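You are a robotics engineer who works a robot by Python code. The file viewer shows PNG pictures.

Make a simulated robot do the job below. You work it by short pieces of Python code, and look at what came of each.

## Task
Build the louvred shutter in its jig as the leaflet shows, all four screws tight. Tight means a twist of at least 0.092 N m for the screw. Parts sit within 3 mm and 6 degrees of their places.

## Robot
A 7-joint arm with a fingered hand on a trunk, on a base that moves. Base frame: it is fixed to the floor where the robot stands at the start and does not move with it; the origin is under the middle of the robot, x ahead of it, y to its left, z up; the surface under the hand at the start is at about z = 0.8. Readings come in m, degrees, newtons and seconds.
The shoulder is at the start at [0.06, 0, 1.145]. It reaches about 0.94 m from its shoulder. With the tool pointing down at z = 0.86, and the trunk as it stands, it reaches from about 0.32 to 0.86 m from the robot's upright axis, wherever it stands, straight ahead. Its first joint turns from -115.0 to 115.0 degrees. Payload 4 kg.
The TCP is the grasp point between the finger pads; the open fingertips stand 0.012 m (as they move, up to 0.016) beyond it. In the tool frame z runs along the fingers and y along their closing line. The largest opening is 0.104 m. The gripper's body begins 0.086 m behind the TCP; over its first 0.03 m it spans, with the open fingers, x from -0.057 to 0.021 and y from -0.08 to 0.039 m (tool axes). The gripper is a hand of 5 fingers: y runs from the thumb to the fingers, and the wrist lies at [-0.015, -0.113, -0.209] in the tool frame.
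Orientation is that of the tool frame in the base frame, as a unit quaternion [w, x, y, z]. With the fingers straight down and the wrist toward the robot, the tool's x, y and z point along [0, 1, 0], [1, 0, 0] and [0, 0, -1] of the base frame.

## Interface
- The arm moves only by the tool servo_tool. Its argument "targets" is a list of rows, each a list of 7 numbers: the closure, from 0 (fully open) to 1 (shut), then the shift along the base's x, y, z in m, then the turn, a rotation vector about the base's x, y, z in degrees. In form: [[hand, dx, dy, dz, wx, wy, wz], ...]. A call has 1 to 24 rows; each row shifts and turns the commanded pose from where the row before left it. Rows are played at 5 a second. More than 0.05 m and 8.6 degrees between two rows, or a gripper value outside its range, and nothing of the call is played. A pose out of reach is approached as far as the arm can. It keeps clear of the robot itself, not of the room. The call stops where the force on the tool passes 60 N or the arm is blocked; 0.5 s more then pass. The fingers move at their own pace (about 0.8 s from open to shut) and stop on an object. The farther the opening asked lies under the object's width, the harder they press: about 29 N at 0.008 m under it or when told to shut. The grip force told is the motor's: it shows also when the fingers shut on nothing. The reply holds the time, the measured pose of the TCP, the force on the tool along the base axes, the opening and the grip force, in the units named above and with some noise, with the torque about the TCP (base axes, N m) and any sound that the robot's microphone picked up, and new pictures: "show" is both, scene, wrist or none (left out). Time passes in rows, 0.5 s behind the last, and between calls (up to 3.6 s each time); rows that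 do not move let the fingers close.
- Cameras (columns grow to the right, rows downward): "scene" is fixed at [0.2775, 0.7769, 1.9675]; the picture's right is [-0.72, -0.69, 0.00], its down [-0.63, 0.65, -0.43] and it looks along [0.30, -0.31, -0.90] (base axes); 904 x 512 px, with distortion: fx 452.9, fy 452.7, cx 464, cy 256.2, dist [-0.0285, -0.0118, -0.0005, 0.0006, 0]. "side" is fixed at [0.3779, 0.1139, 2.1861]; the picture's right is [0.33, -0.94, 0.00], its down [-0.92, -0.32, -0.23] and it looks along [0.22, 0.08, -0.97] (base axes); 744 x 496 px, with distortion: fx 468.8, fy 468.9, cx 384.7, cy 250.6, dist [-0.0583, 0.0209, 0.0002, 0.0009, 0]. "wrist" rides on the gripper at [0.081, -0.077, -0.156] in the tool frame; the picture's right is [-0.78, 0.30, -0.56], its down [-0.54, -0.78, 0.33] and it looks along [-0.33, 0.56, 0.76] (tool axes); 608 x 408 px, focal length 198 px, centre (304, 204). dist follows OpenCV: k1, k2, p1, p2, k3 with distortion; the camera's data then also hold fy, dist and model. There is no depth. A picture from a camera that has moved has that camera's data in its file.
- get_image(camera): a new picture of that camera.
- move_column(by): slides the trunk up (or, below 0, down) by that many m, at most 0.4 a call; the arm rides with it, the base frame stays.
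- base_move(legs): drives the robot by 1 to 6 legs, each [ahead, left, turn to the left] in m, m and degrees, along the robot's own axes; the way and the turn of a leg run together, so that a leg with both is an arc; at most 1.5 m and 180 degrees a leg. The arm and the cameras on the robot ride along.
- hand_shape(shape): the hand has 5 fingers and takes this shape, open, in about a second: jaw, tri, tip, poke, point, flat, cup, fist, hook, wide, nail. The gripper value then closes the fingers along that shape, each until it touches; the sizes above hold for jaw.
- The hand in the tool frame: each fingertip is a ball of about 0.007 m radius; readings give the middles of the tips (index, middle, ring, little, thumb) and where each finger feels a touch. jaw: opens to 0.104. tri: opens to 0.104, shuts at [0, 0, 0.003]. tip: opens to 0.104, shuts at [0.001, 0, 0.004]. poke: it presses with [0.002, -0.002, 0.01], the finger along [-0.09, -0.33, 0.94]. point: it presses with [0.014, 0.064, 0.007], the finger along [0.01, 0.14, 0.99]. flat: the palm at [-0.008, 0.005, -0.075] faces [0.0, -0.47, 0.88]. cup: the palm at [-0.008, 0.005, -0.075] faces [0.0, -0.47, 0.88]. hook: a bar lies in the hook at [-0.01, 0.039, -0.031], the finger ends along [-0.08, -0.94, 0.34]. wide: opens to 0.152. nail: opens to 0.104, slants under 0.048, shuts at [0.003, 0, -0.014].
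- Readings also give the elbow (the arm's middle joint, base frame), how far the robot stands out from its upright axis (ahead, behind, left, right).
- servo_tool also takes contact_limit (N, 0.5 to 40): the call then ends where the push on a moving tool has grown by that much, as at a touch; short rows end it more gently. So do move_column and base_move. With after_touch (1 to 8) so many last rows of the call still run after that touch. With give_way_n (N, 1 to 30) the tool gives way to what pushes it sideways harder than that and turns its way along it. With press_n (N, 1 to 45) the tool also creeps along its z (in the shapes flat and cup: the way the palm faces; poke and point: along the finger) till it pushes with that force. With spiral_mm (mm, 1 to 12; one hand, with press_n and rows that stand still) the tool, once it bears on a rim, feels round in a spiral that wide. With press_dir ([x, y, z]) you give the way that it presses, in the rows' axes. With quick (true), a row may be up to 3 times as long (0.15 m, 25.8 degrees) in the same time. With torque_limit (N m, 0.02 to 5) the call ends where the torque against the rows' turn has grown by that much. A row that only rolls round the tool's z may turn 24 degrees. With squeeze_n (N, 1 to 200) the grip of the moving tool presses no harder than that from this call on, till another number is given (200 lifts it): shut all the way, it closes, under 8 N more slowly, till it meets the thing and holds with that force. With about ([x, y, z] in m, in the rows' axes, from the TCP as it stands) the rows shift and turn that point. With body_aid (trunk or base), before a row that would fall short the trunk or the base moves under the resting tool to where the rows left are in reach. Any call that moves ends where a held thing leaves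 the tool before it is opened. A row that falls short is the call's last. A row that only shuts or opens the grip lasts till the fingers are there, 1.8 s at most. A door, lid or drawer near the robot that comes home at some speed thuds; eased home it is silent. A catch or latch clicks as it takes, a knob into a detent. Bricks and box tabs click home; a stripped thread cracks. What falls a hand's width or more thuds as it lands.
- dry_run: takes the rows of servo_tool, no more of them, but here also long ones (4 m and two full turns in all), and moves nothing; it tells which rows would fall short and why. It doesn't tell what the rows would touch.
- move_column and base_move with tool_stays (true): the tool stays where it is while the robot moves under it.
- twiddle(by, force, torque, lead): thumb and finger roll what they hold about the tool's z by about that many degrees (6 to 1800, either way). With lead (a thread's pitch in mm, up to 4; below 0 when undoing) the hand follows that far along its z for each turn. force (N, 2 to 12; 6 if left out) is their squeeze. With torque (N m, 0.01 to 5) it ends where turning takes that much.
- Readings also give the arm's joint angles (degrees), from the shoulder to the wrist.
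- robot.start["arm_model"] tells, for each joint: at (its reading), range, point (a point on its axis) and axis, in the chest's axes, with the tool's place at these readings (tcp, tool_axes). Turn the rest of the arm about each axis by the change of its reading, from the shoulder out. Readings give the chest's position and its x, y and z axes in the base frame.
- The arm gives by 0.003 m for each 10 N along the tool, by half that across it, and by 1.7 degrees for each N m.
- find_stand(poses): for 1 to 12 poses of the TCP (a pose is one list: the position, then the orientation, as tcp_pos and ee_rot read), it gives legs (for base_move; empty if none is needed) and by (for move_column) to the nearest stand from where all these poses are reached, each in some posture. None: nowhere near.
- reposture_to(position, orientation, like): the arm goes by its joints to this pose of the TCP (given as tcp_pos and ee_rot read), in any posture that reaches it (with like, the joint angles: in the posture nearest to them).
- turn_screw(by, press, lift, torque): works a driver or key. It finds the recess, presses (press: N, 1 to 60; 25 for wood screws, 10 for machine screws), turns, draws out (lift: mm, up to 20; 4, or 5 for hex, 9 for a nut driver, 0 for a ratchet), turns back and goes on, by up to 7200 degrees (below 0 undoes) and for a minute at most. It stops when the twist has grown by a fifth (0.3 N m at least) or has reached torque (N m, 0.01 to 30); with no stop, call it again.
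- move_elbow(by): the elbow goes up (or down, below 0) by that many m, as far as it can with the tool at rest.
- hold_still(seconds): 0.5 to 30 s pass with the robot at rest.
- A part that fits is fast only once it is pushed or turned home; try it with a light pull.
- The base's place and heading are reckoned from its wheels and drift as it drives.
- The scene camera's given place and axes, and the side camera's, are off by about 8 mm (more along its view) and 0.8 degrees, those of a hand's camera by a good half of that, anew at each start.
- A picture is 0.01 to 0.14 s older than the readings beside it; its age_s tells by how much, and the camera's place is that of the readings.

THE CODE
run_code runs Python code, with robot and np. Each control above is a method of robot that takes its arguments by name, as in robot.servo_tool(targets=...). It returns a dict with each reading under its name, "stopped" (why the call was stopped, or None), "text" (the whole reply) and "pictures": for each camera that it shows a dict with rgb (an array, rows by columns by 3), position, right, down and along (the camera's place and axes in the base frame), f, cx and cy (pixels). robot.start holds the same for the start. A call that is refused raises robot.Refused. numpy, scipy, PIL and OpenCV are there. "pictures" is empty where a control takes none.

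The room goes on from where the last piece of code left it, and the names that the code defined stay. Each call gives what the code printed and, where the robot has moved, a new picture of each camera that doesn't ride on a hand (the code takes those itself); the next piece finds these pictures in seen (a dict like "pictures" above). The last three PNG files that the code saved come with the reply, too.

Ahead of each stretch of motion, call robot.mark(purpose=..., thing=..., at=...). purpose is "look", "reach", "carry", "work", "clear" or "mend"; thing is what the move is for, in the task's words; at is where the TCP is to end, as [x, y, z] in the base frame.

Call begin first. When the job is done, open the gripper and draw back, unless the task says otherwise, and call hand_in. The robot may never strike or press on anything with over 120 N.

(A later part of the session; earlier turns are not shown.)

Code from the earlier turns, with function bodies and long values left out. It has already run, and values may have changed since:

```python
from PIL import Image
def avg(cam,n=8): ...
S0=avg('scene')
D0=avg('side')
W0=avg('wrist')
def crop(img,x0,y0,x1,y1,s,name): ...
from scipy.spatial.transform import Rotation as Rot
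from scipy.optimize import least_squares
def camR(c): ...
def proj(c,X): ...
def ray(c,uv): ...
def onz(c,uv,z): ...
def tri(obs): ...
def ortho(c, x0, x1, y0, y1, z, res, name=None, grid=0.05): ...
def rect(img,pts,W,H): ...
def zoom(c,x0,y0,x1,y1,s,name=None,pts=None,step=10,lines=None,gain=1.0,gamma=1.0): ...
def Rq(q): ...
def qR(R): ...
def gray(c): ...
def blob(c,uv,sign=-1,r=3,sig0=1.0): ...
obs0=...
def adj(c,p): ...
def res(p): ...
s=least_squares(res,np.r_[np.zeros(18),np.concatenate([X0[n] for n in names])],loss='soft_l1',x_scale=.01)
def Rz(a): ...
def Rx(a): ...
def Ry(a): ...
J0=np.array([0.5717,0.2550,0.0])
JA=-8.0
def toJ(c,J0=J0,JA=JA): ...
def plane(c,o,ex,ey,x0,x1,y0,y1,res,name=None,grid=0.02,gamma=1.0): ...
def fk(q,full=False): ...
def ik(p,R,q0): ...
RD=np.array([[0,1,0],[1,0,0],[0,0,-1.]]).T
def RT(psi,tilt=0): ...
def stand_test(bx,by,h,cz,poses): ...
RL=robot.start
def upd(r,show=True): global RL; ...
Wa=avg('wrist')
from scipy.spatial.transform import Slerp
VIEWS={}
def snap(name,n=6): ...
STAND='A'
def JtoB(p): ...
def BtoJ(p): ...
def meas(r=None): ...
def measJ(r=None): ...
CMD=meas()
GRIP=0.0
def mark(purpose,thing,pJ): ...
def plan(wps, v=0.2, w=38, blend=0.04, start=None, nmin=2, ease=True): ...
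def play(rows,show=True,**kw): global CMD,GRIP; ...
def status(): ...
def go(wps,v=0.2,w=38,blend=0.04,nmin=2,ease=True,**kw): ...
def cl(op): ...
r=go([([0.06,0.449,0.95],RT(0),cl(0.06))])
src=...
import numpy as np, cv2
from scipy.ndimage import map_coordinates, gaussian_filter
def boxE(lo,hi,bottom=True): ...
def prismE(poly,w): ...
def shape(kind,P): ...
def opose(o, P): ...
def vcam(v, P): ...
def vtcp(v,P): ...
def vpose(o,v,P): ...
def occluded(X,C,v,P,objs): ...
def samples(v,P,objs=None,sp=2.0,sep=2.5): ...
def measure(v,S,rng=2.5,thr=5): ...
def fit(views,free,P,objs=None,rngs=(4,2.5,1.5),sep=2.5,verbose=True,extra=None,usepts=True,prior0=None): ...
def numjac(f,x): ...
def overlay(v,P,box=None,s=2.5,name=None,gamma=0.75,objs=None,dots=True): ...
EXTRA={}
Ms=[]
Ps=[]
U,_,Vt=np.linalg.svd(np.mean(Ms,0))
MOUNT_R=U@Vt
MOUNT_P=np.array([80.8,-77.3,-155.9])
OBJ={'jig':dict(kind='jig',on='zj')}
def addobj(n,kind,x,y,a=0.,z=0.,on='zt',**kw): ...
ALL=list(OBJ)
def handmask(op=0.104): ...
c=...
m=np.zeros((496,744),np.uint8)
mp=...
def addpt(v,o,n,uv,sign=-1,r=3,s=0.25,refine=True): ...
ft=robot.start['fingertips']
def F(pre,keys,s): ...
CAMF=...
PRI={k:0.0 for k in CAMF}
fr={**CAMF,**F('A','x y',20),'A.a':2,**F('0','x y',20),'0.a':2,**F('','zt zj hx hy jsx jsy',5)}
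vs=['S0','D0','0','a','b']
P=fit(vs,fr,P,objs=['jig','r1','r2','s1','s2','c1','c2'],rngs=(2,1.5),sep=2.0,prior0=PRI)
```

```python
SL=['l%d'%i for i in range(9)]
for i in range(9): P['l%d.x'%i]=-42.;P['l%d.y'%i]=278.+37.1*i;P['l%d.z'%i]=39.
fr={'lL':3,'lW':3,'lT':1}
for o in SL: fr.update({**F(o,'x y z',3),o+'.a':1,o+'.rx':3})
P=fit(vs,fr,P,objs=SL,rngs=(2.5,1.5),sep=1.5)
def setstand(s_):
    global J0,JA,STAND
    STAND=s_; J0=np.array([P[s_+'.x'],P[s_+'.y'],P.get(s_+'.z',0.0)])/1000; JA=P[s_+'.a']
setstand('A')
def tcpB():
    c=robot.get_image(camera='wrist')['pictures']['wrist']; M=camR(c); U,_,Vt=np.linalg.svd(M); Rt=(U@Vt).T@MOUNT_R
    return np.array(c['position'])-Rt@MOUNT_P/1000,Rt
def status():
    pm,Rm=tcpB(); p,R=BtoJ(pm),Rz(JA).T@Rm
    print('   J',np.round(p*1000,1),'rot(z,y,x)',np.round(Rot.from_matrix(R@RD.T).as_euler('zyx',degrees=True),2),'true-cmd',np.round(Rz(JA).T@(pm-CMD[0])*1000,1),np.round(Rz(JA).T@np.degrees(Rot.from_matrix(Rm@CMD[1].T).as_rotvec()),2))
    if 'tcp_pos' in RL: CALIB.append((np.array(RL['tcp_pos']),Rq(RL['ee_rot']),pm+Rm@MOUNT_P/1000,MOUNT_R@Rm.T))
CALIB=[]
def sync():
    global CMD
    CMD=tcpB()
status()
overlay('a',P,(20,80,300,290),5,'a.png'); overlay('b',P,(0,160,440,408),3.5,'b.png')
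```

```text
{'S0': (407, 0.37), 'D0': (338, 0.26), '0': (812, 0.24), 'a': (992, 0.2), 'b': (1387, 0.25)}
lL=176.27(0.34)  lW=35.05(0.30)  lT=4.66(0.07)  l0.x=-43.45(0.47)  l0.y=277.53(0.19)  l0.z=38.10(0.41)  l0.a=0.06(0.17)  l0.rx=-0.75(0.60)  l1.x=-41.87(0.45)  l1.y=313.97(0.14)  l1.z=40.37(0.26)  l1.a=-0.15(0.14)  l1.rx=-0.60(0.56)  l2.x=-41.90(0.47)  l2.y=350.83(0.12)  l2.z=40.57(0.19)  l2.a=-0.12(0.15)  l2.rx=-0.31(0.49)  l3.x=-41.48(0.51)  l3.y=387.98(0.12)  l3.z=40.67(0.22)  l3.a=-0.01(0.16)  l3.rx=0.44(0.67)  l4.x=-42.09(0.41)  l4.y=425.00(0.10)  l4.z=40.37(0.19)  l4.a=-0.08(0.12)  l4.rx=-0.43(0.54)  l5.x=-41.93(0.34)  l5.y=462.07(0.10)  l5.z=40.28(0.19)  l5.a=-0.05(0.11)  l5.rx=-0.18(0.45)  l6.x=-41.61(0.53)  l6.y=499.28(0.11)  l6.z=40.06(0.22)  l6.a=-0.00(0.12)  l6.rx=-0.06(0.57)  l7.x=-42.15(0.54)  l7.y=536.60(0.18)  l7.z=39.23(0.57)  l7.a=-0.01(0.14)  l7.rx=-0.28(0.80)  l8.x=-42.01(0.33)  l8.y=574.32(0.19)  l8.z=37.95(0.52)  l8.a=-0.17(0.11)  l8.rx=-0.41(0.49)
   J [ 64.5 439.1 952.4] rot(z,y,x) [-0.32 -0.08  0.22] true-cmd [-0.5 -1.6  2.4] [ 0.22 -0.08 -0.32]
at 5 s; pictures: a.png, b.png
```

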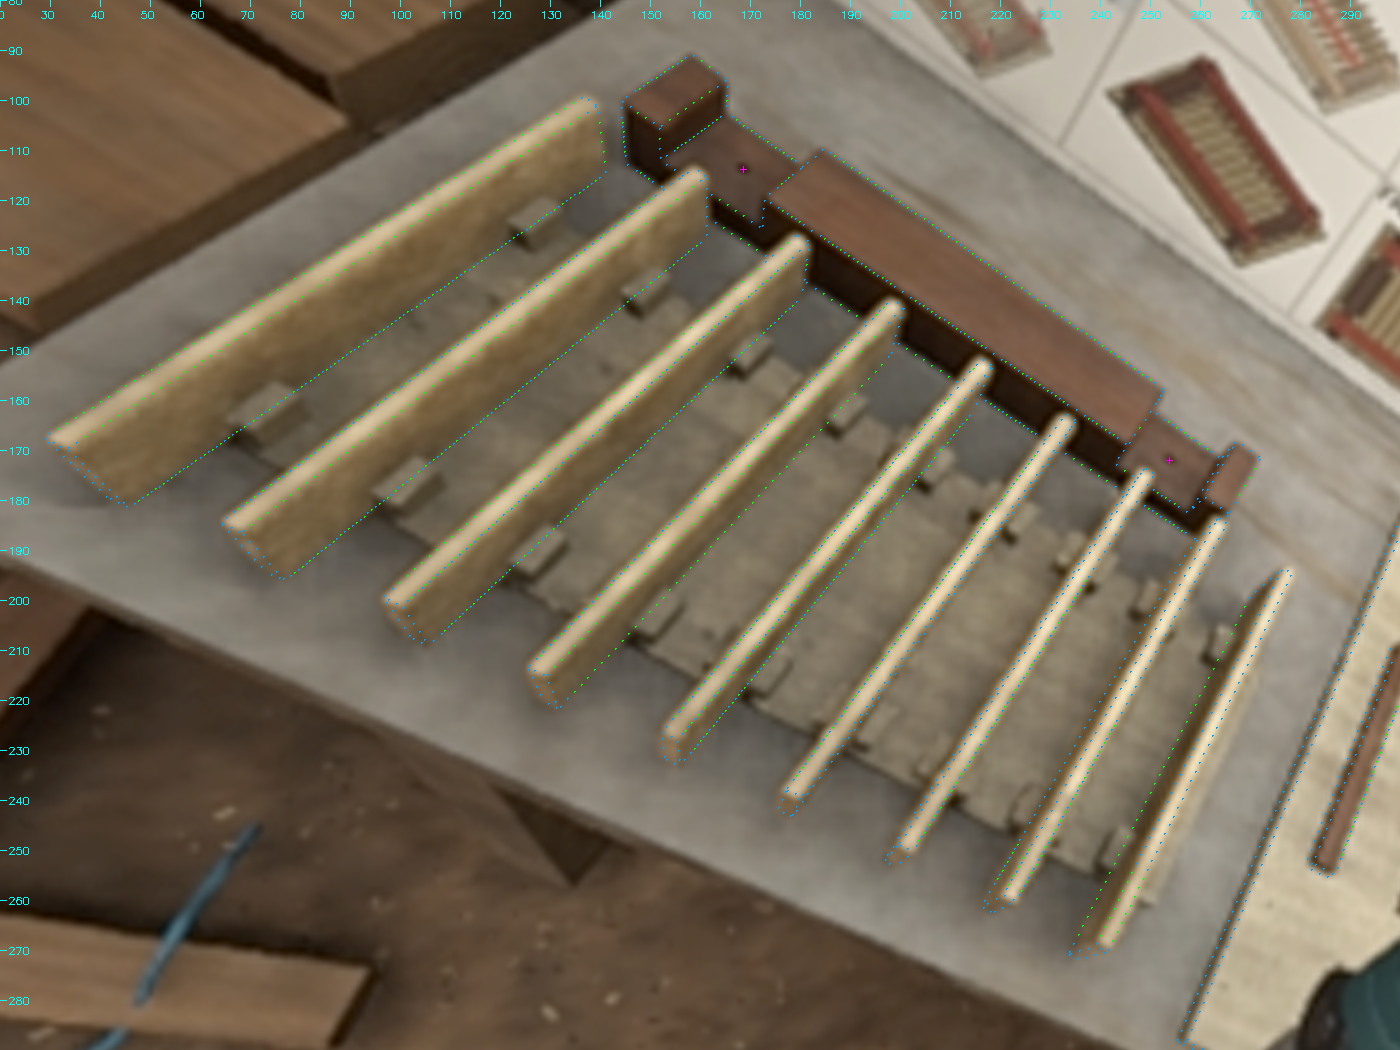

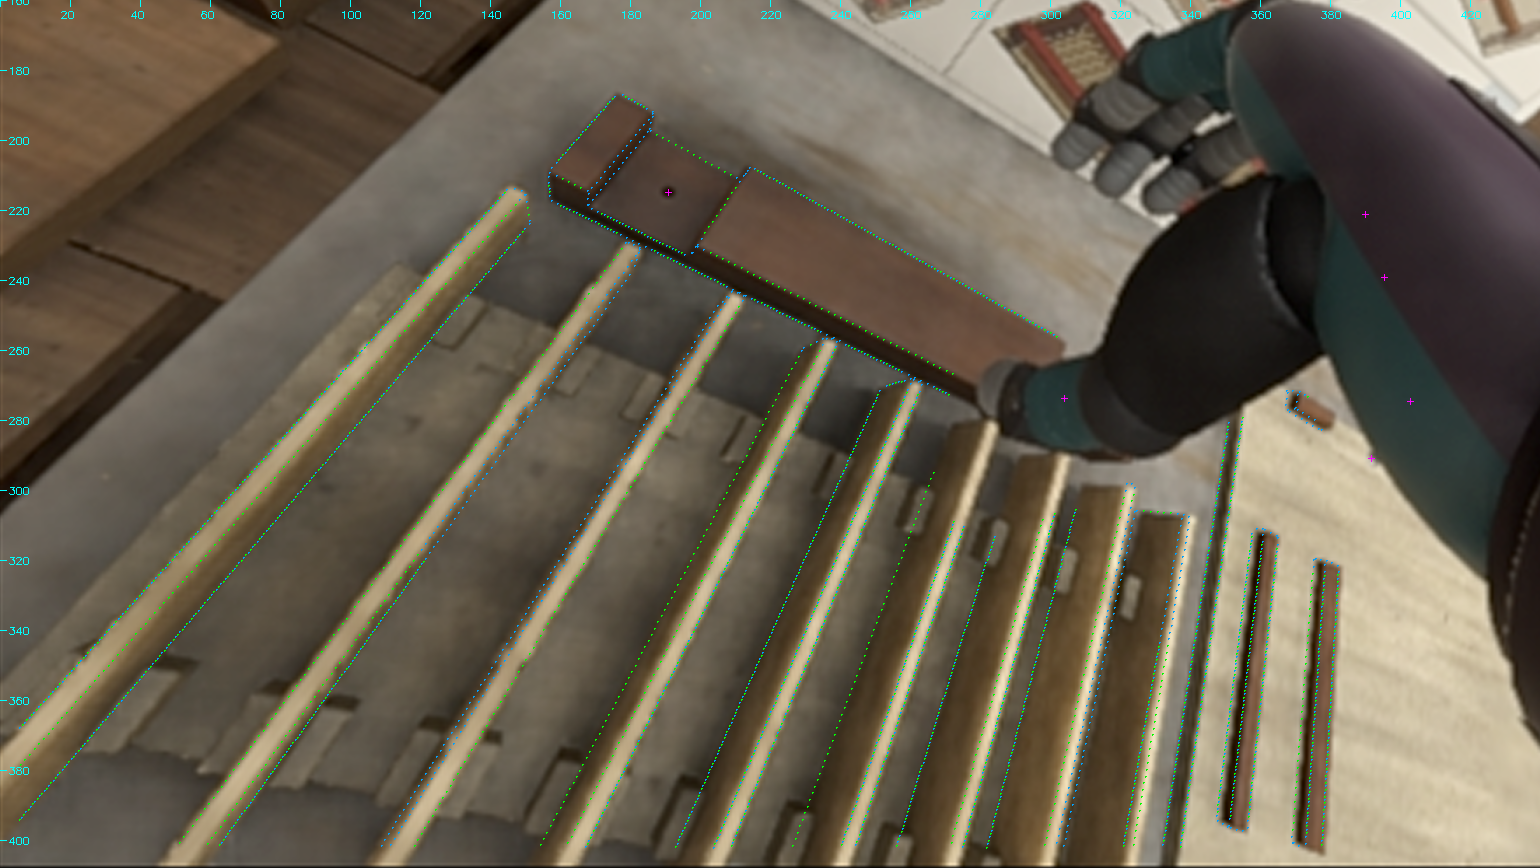

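```python
for i in range(9): P.update({'l%d.x'%i:-42.,'l%d.y'%i:277.+37.03*i,'l%d.z'%i:40.3,'l%d.a'%i:0.,'l%d.rx'%i:0.})
P['lT']=5.; P['lW']=35.5
CUR=list(ALL)
def snap(name,n=6,objs=None,mask=None):
    c=avg('wrist',n); c['rd']={k:v for k,v in RL.items() if k not in('pictures','text')}; c['stand']=STAND
    c['objs']=list(objs or CUR); c['mask']=handmask() if mask is None else mask
    VIEWS[name]=c; return c
def snapfix(name,cam,n=6,objs=None):
    c=avg(cam,n); c.update(cam={'scene':'S','side':'D'}[cam],stand='0',objs=list(objs or CUR)); VIEWS[name]=c; return c
sync()
mark('reach','left rail',[0.0746,0.4435,0.823])
go([([0.0746,0.4435,0.862],RT(0),cl(0.052))],v=0.15)
snap('c'); 
im=overlay('c',P,(60,130,440,408),4,None)
c=vcam('c',P); p,R=vtcp('c',P)
for t in RL['fingertips']:
    X=p+R@np.array(t)*1000; u=(proj(c,X)-[60,130])*4; rr=7*198.3/((X-c['position'])@c['along'])*4
    cv2.circle(im,(int(u[0]),int(u[1])),int(rr),(255,255,0),1)
Image.fromarray(im).save('a.png')
```

```text
t 6.8 stop None p [0.7034, 0.6937, 0.8626] F [-0.3, -0.2, 0.0] T [-0.01, 0.0, -0.02] op 0.0518 gf 0.1 q [-35.5, 66.5, 22.7, 65.3, -75.5, 44.8, 95.1]
   {"joints allow a turn about the tool's z of": [60.0, -120.0]}
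   J [ 73.5 443.4 862.4] rot(z,y,x) [ 0.23 -0.08 -0.2 ] true-cmd [-1.1 -0.1  0.4] [-0.2  -0.08  0.23]
at 7 s; pictures: scene, side, a.png
```

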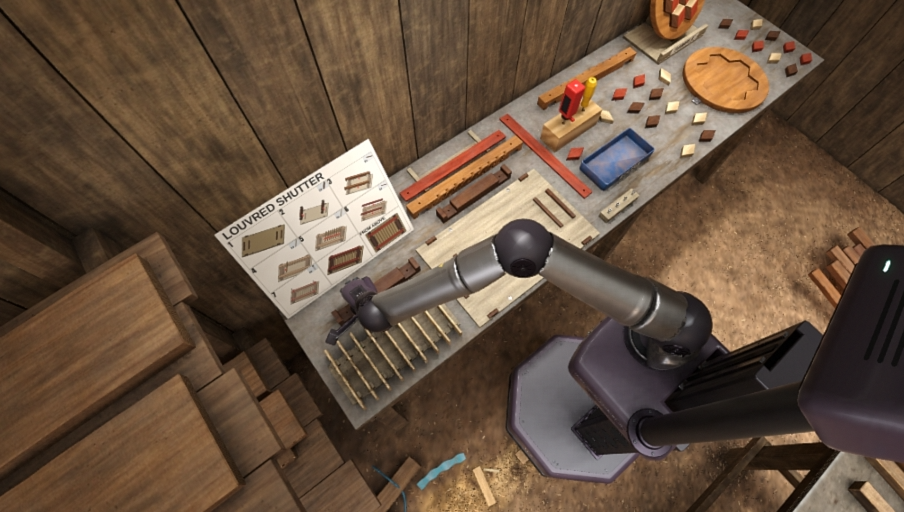

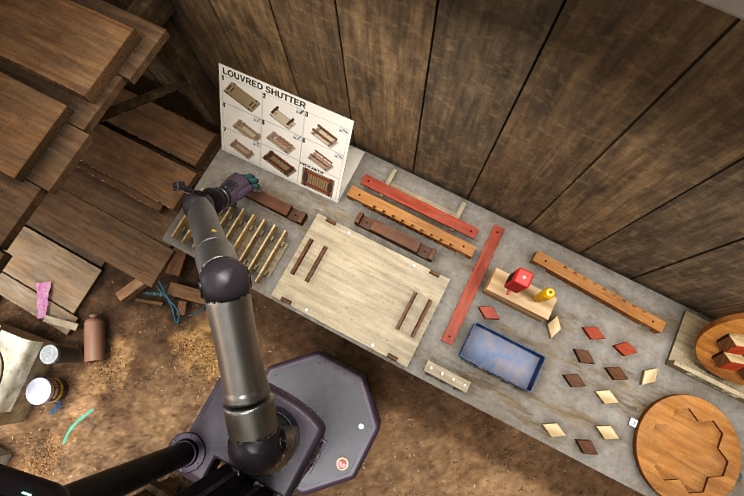

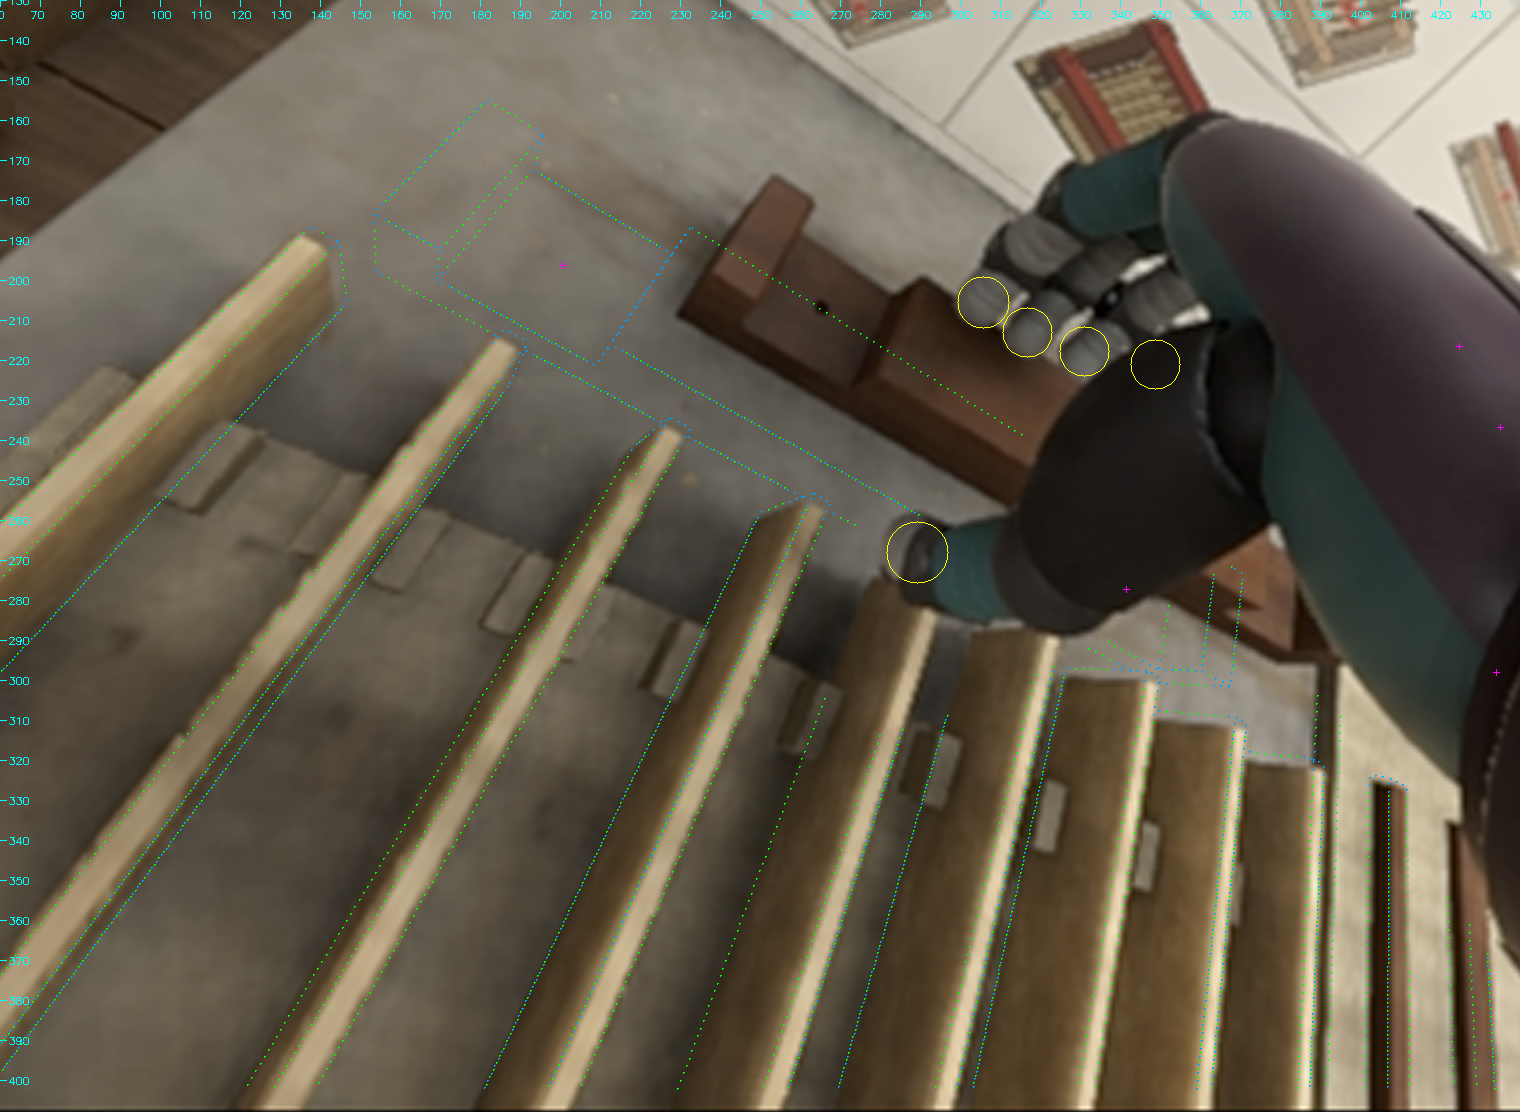

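```python
Sc=snapfix('Sc','scene'); Dc=snapfix('Dc','side')
d1=np.clip(np.abs(Dc['f32']-D0['f32']*Dc['f32'].mean()/D0['f32'].mean())*3,0,255).astype(np.uint8)
zoom(d1,150,50,744,496,2.5,'a.png',step=50)
a=zoom(Dc,230,170,330,250,8); b=zoom(Sc,350,240,450,320,8)
Image.fromarray(np.hstack([a,b])).save('b.png')
print(onz(vcam('c',P),np.array([265.,206.7]),815.))
print(onz(vcam('c',P),np.array([[253.5,173.5],[263.5,180],[237.5,197],[290,199.5],[277,220]]),833.))
```

```text
[103.06538816 477.6074755  815.        ]
[[120.47331735 509.5845312  833.        ]
 [120.78777023 496.77215892 833.        ]
 [ 85.76627483 510.59907071 833.        ]
 [118.96580932 458.98874787 833.        ]
 [ 86.9850181  463.27604133 833.        ]]
at 7 s; pictures: a.png, b.png
```

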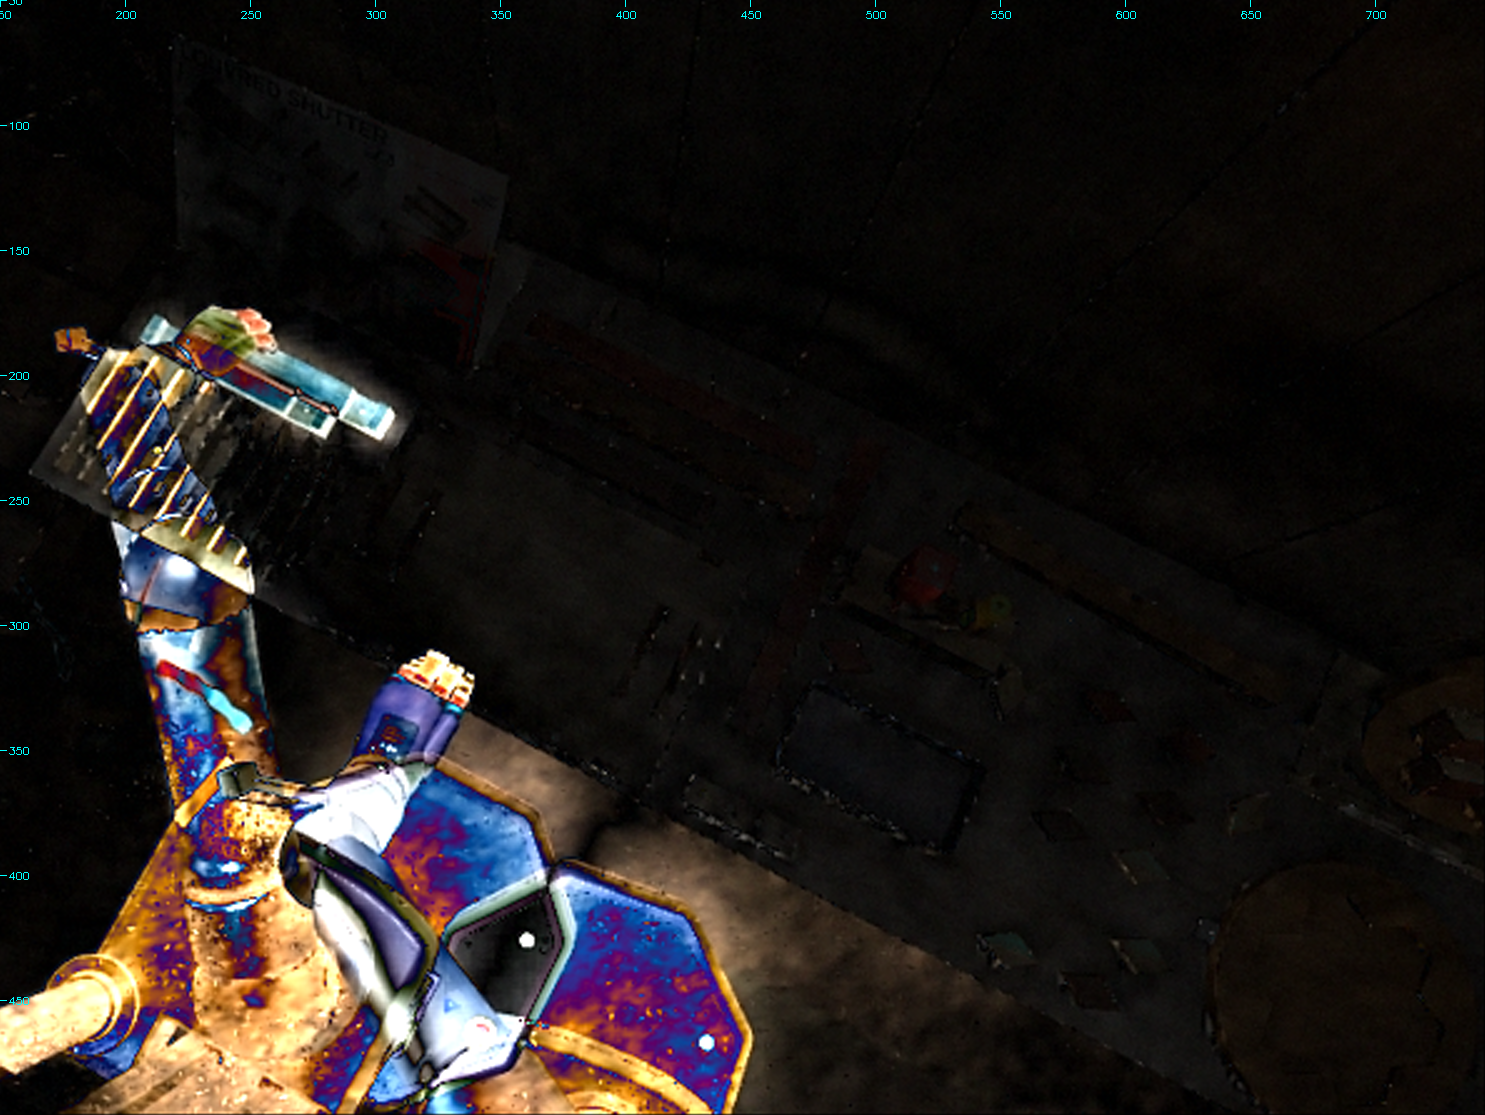

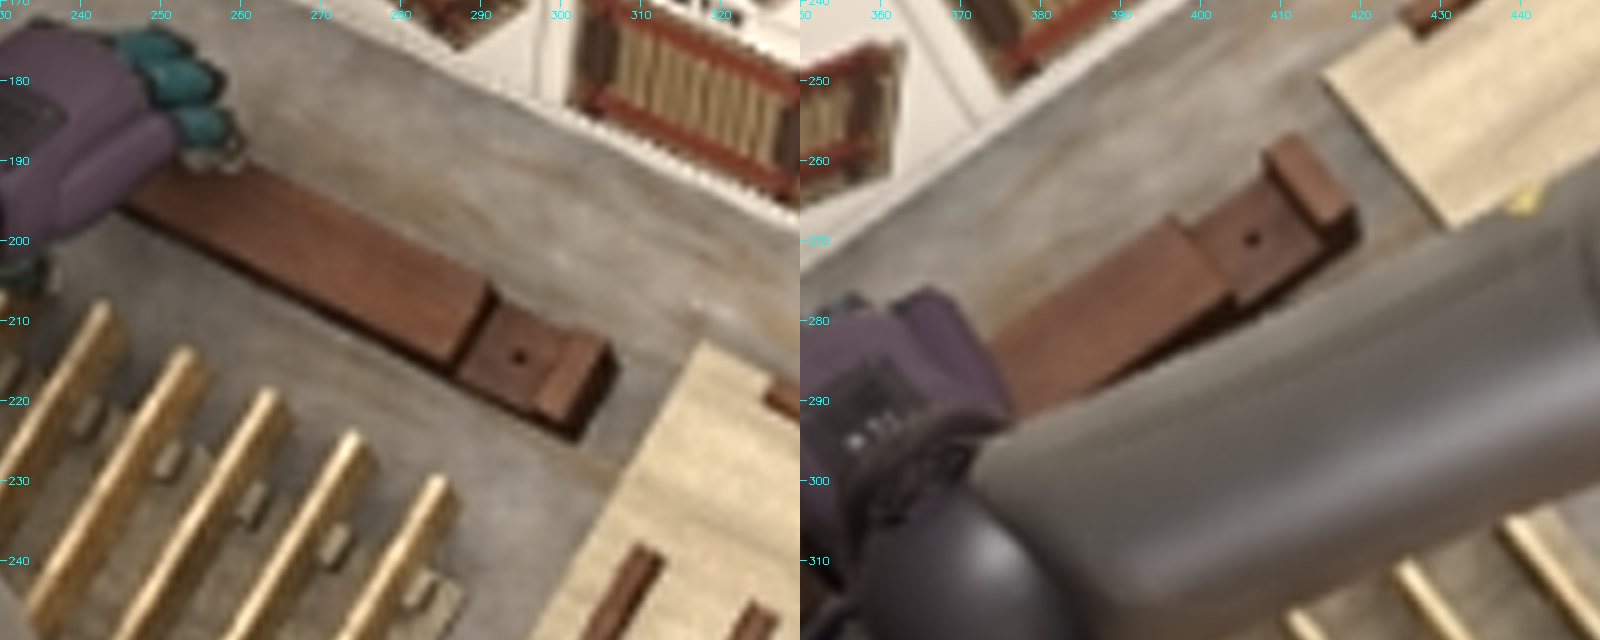

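```python
addobj('r2b','rail',105.,380.,1.)
CUR=[o if o!='r2' else 'r2b' for o in CUR]
VIEWS['c']['objs']=list(CUR); Sc['objs']=['r2b','jig']; Dc['objs']=['r2b','jig']
m=np.ones((512,904),np.uint8); cv2.fillPoly(m,[np.int32([(378,275),(410,250),(425,262),(420,272),(378,290)])],0); Sc['mask']=m
m=np.ones((496,744),np.uint8); cv2.fillPoly(m,[np.int32([(248,198),(265,188),(320,205),(450,270),(410,372),(268,298),(290,230)])],0); Dc['mask']=m
addpt('c','r2b','L',(265,206.7),-1,4,0.4); addpt('Dc','r2b','R',(295,214.6),-1,2,.2); addpt('Sc','r2b','R',(406.6,269.9),-1,2,.2)
ft=RL['fingertips']
for i,uv in((0,(305.7,205.3)),(1,(317.2,213)),(2,(331.2,218))): addpt('c','tool',tuple(np.array(ft[i])*1000),uv,s=0.8,refine=False)
P=fit(['c','Dc','Sc'],F('r2b','x y a',20),P,objs=['r2b'],rngs=(0.3,2))
vs=['S0','D0','0','a','b','c','Dc','Sc']
fr={**CAMF,**F('A','x y',20),'A.a':2,**F('0','x y',20),'0.a':2,**F('','zt zj hx hy jsx jsy',5)}
for o in('r1','r2','r2b','s1','s2','c1','c2'): fr.update(F(o,'x y a',5))
fr.update({'c1.z':5,'sH':3,'cH':2,'rD':2}); fr.update(F('','gh jw jl gg gw gl sx sl rL rW rH rN sL sW sD cL cW lL lW lT',3))
for o in SL: fr.update({o+'.x':1,o+'.y':2,o+'.z':1})
import time; t=time.time()
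P=fit(vs,fr,P,rngs=(2.5,1.5),sep=2.0,prior0=PRI,objs=[o for o in OBJ if o not in('blk','std')]); print(time.time()-t)
overlay('c',P,(60,130,440,408),4,'a.png')
```

```text
{'c': (157, 0.53), 'Dc': (27, 0.35), 'Sc': (25, 0.19)}
r2b.x=103.35(0.13)  r2b.y=379.79(0.24)  r2b.a=0.15(0.08)
{'S0': (864, 0.13), 'D0': (1167, 0.18), '0': (1257, 0.21), 'a': (1262, 0.19), 'b': (2123, 0.26), 'c': (1855, 0.41), 'Dc': (267, 0.16), 'Sc': (41, 0.14)}
w.x=-3.06(0.89)  w.y=-5.58(1.21)  w.z=-0.22(1.52)  w.rx=0.11(0.05)  w.ry=0.29(0.03)  w.rz=0.40(0.04)  S.x=7.61(2.62)  S.y=0.23(1.81)  S.z=-2.39(2.11)  S.rx=-0.05(0.07)  S.ry=1.36(0.12)  S.rz=-0.95(0.08)  D.x=1.02(4.60)  D.y=-2.07(2.13)  D.z=-9.93(2.27)  D.rx=0.35(0.08)  D.ry=-0.43(0.19)  D.rz=-0.49(0.07)  A.x=566.79(1.15)  A.y=264.94(1.07)  A.a=-8.07(0.05)  0.x=566.92(1.24)  0.y=256.88(0.92)  0.a=-8.48(0.07)  zt=799.68(1.53)  zj=810.24(1.52)  hx=97.43(0.13)  hy=174.89(0.18)  jsx=131.76(0.21)  jsy=109.76(0.22)  r1.x=182.49(0.28)  r1.y=-20.92(0.29)  r1.a=-0.05(0.13)  r2.x=74.86(0.28)  r2.y=441.28(0.30)  r2.a=-0.20(0.07)  r2b.x=103.66(0.28)  r2b.y=379.27(0.35)  r2b.a=0.03(0.08)  s1.x=244.94(0.36)  s1.y=-40.72(0.32)  s1.a=-0.32(0.09)  s2.x=304.91(0.65)  s2.y=-624.61(0.88)  s2.a=-3.55(0.09)  c1.x=304.14(0.55)  c1.y=-40.37(0.38)  c1.a=-0.17(0.11)  c2.x=165.94(0.51)  c2.y=-291.98(0.50)  c2.a=-89.25(0.11)  c1.z=9.68(1.04)  sH=33.75(0.49)  cH=5.57(0.86)  rD=15.45(0.31)  gh=8.41(0.24)  jw=142.61(0.25)  jl=224.45(0.24)  gg=19.65(0.20)  gw=10.63(0.26)  gl=59.63(0.40)  sx=131.08(0.28)  sl=15.16(0.55)  rL=259.89(0.35)  rW=36.19(0.16)  rH=33.40(0.29)  rN=38.43(0.38)  sL=419.46(0.83)  sW=35.55(0.38)  sD=15.96(1.00)  cL=389.69(1.18)  cW=34.06(0.73)  lL=175.03(0.55)  lW=35.70(0.24)  lT=4.45(0.06)  l0.x=-42.85(0.36)  l0.y=276.32(0.26)  l0.z=40.66(0.29)  l1.x=-42.87(0.37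)  l1.y=313.34(0.26)  l1.z=40.84(0.27)  l2.x=-43.01(0.38)  l2.y=350.32(0.26)  l2.z=40.92(0.27)  l3.x=-41.52(0.64)  l3.y=387.47(0.28)  l3.z=41.08(0.29)  l4.x=-41.60(0.48)  l4.y=424.39(0.28)  l4.z=41.02(0.28)  l5.x=-41.94(0.41)  l5.y=461.42(0.29)  l5.z=41.05(0.30)  l6.x=-41.58(0.54)  l6.y=498.47(0.32)  l6.z=41.02(0.33)  l7.x=-41.93(0.97)  l7.y=535.89(0.35)  l7.z=39.96(0.50)  l8.x=-41.36(0.55)  l8.y=573.35(0.41)  l8.z=39.34(0.54)
73.93749356269836
at 7 s; pictures: a.png
```

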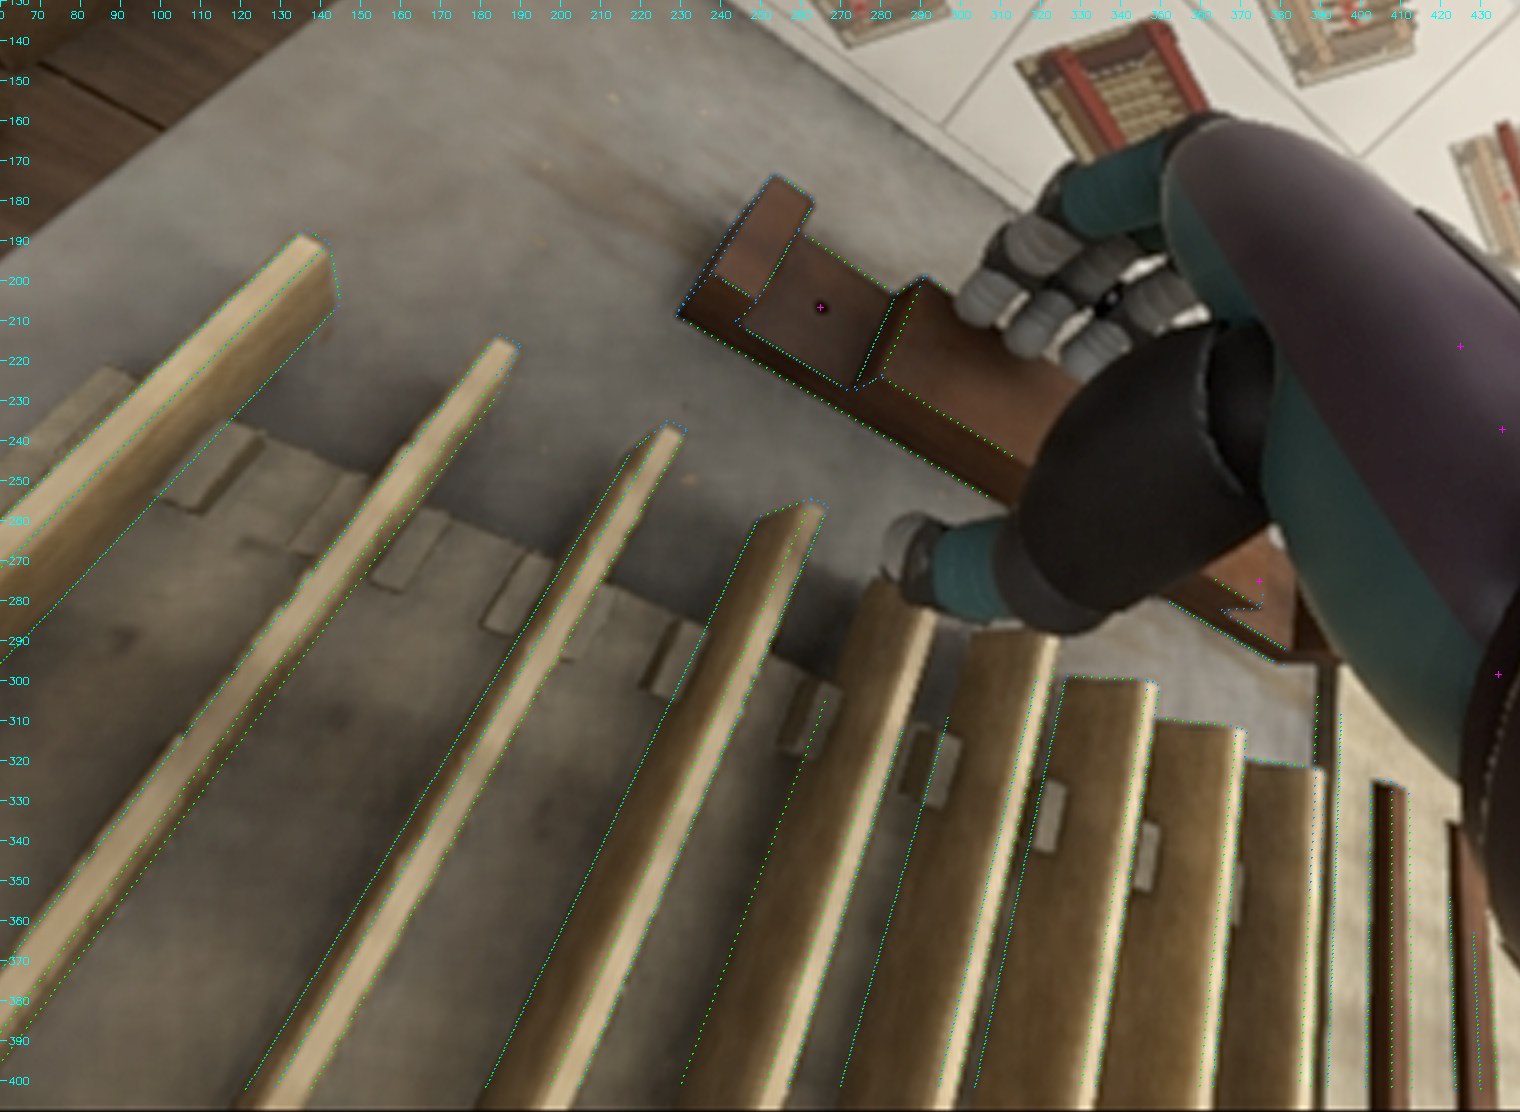

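```python
setstand('A'); sync()
mark('reach','left rail',[0.1037,0.381,0.823])
go([([0.1037,0.381,0.862],RT(0),cl(0.056)),([0.1037,0.381,0.823],RT(0),None)],v=0.1,blend=0.012)
snap('d'); overlay('d',P,(60,130,440,408),4,'a.png')
```

```text
t 8.8 stop None p [0.7234, 0.6261, 0.8224] F [0.6, 0.9, 0.4] T [0.01, 0.01, -0.01] op 0.0557 gf 0.1 q [-30.2, 67.6, 18.7, 70.1, -79.9, 36.5, 98.4]
   {"joints allow a turn about the tool's z of": [70.0, -40.0]}
   J [104.8 379.  822.4] rot(z,y,x) [0.24 0.22 0.  ] true-cmd [ 1.1 -2.  -0.6] [0.   0.22 0.24]
at 9 s; pictures: scene, side, a.png
```

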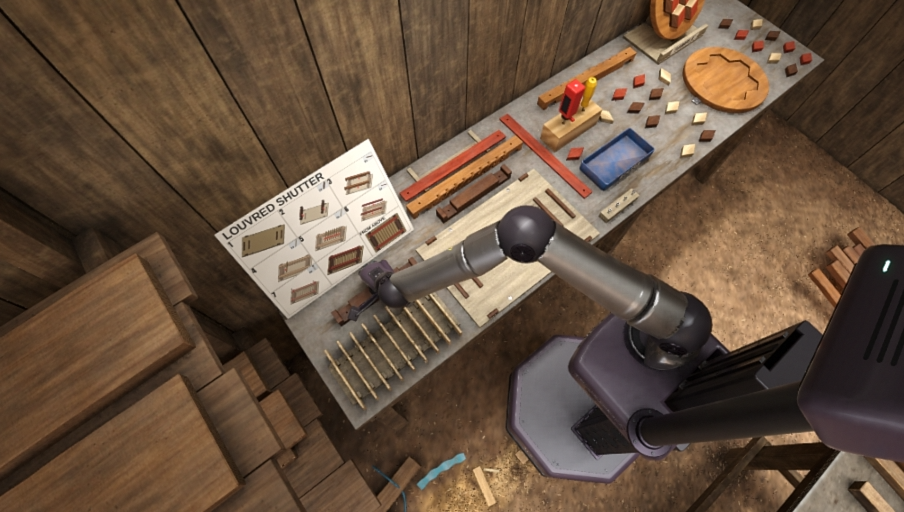

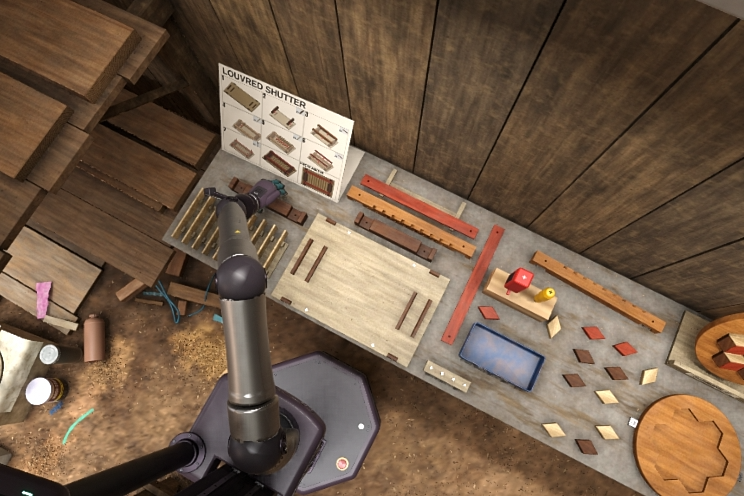

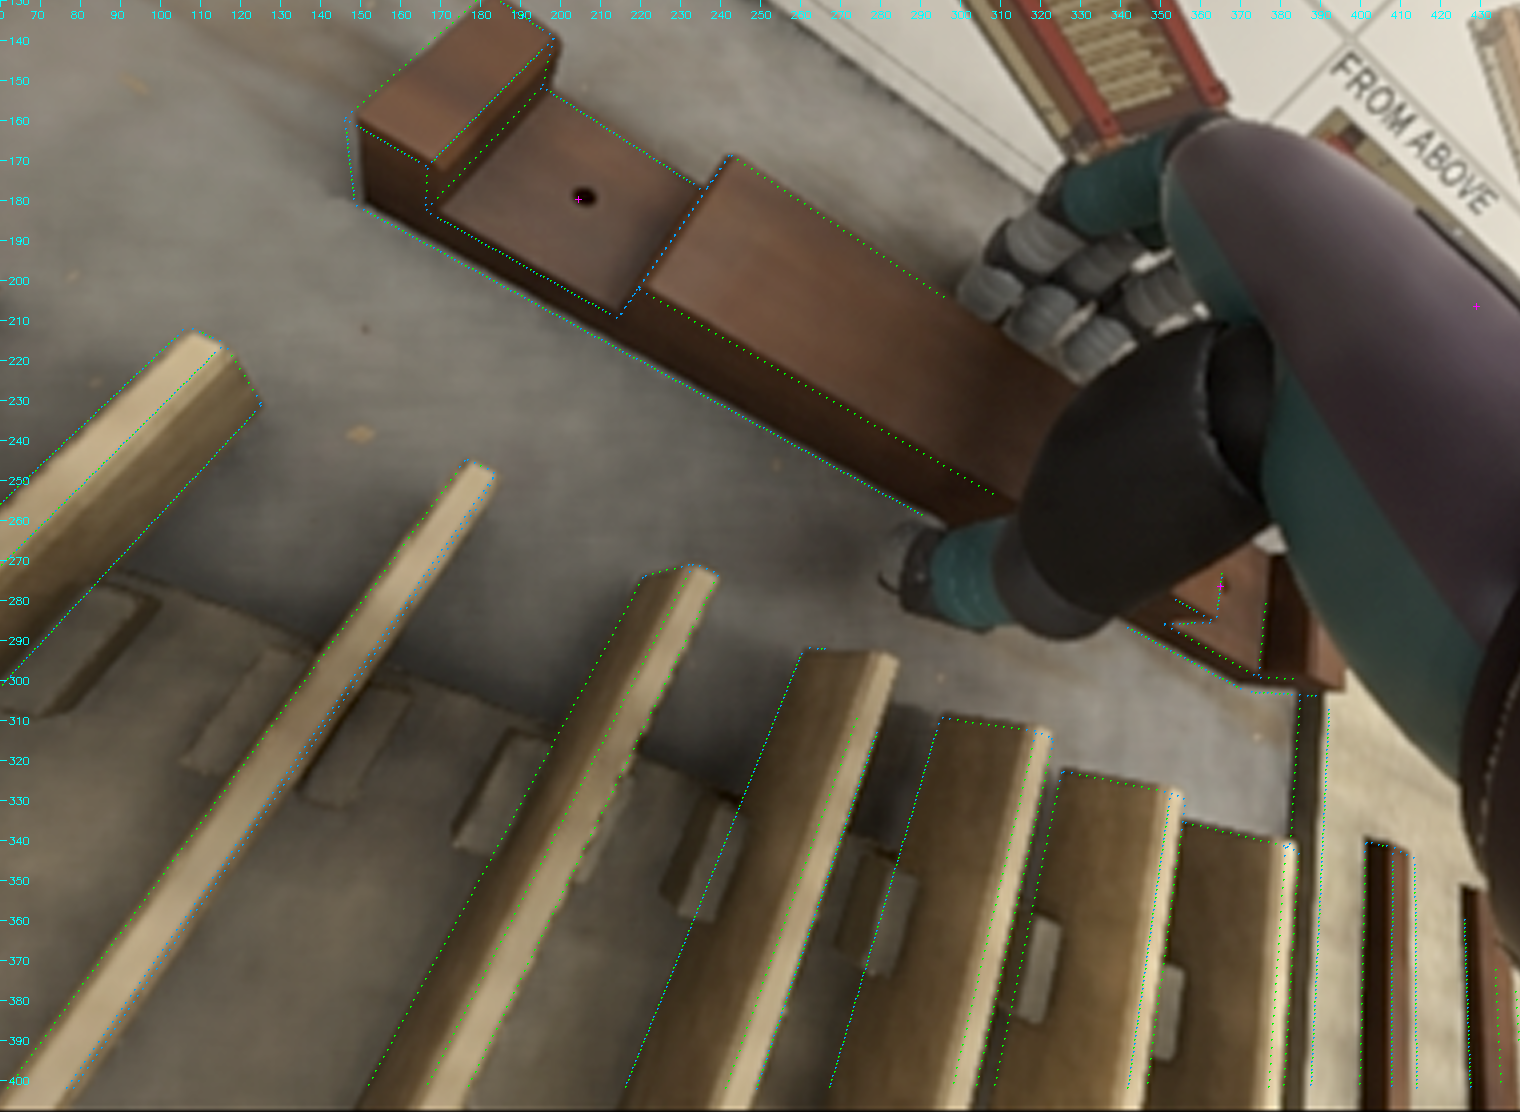

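```python
def grip(g,n=1,**kw): return play([[g,0,0,0,0,0,0]]*n,**kw)
def dry(wps,**kw):
    rows=plan(wps,**kw); r=robot.dry_run(targets=rows[:24]); print(len(rows),r['text'][:600])
wps=[([0.1037,0.380,0.885],RT(0),1.0),([0.0,0.175,0.885],RT(90),1.0),([0.0,0.175,0.858],RT(90),1.0)]
dry(wps)
r=grip(1.0); print(r['text'])
snap('e')
mark('carry','left rail',[0,0.175,0.833])
go(wps,v=0.18,blend=0.025)
snap('f')
zoom(VIEWS['e'],60,130,440,408,3,'a.png'); zoom(VIEWS['f'],0,0,608,408,2.5,'b.png',step=20)
```

```text
16 every row is in reach
fingertips at the last pose, as now bent (base frame): [[0.591, 0.474, 0.853], [0.608, 0.471, 0.853], [0.624, 0.47, 0.857], [0.64, 0.47, 0.869], [0.587, 0.403, 0.854]]
t 10.8 stop None p [0.7234, 0.6261, 0.8224] F [0.0, -0.2, 1.0] T [0.01, -0.03, 0.06] op 0.0247 gf 29.4 q [-30.2, 67.6, 18.7, 70.1, -80.0, 36.4, 98.4]
   {'mean force': [0.14, -0.02, 0.28], 'touch': [[0.0075, 0.0175, 0.0035], [-0.0104, 0.0161, 0.0045], [-0.0275, 0.015, 0.0005], [-0.0412, 0.0139, -0.0118], [0.0012, -0.0188, 0.0032]], "joints allow a turn about the tool's z of": [70.0, -40.0]}
   J [104.9 379.2 822.5] rot(z,y,x) [0.34 0.17 0.01] true-cmd [ 1.2 -1.8 -0.5] [0.01 0.17 0.34]
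time: 10.8
tcp_pos: [0.7234, 0.6261, 0.8224]
ee_rot: [-0.001, 0.754, 0.657, -0.001]
ft_force: [0.0, -0.2, 1.0]
mean force: [0.14, -0.02, 0.28]
torque: [0.01, -0.03, 0.06]
opening: 0.0247
grasp_force: 29.4
shape: jaw
fingertips: [[0.005, 0.0214, 0.0046], [-0.0113, 0.0211, 0.0047], [-0.0272, 0.0194, 0.0005], [-0.0416, 0.0192, -0.0122], [0.0009, -0.0241, 0.0032]]
touch: [[0.0075, 0.0175, 0.0035], [-0.0104, 0.0161, 0.0045], [-0.0275, 0.015, 0.0005], [-0.0412, 0.0139, -0.0118], [0.0012, -0.0188, 0.0032]]
joint angles: [-30.2, 67.6, 18.7, 70.1, -80.0, 36.4, 98.4]
elbow: [0.4363, 0.4409, 1.2755]
joints allow a turn about the tool's z of: [70.0, -40.0]
trunk travel left (down, up): [-0.725, 0.265]
robot x, y, heading: [0.0763, 0.3259, -7.7]
stands out: [0.658, 0.276, 0.422, 0.276]
chest position: [0.0798, 0.3274, 1.1446]
chest axes: [[0.9908, -0.1354, -0.0019], [0.1354, 0.9908, -0.0019], [0.0021, 0.0016, 1.0]]
t 14.5 stop None p [0.5925, 0.4391, 0.8587] F [0.4, 0.5, -1.4] T [-0.02, -0.01, -0.01] op 0.0242 gf 28.7 q [-4.3, 50.8, 5.4, 97.8, -124.6, -40.9, 51.7]
   {'touch': [[0.0066, 0.0169, 0.0042], [-0.0115, 0.0165, 0.0038], [-0.0267, 0.0146, 0.0002], [-0.0415, 0.0149, -0.0125], [-0.0003, -0.0189, 0.003]], "joints allow a turn about the tool's z of": [30.0, -270.0]}
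   J [7.000e-01 1.735e+02 8.585e+02] rot(z,y,x) [90.1   0.34  0.11] true-cmd [ 0.7 -1.5  0.5] [0.11 0.34 0.11]
at 14 s; pictures: scene, side, a.png, b.png
```

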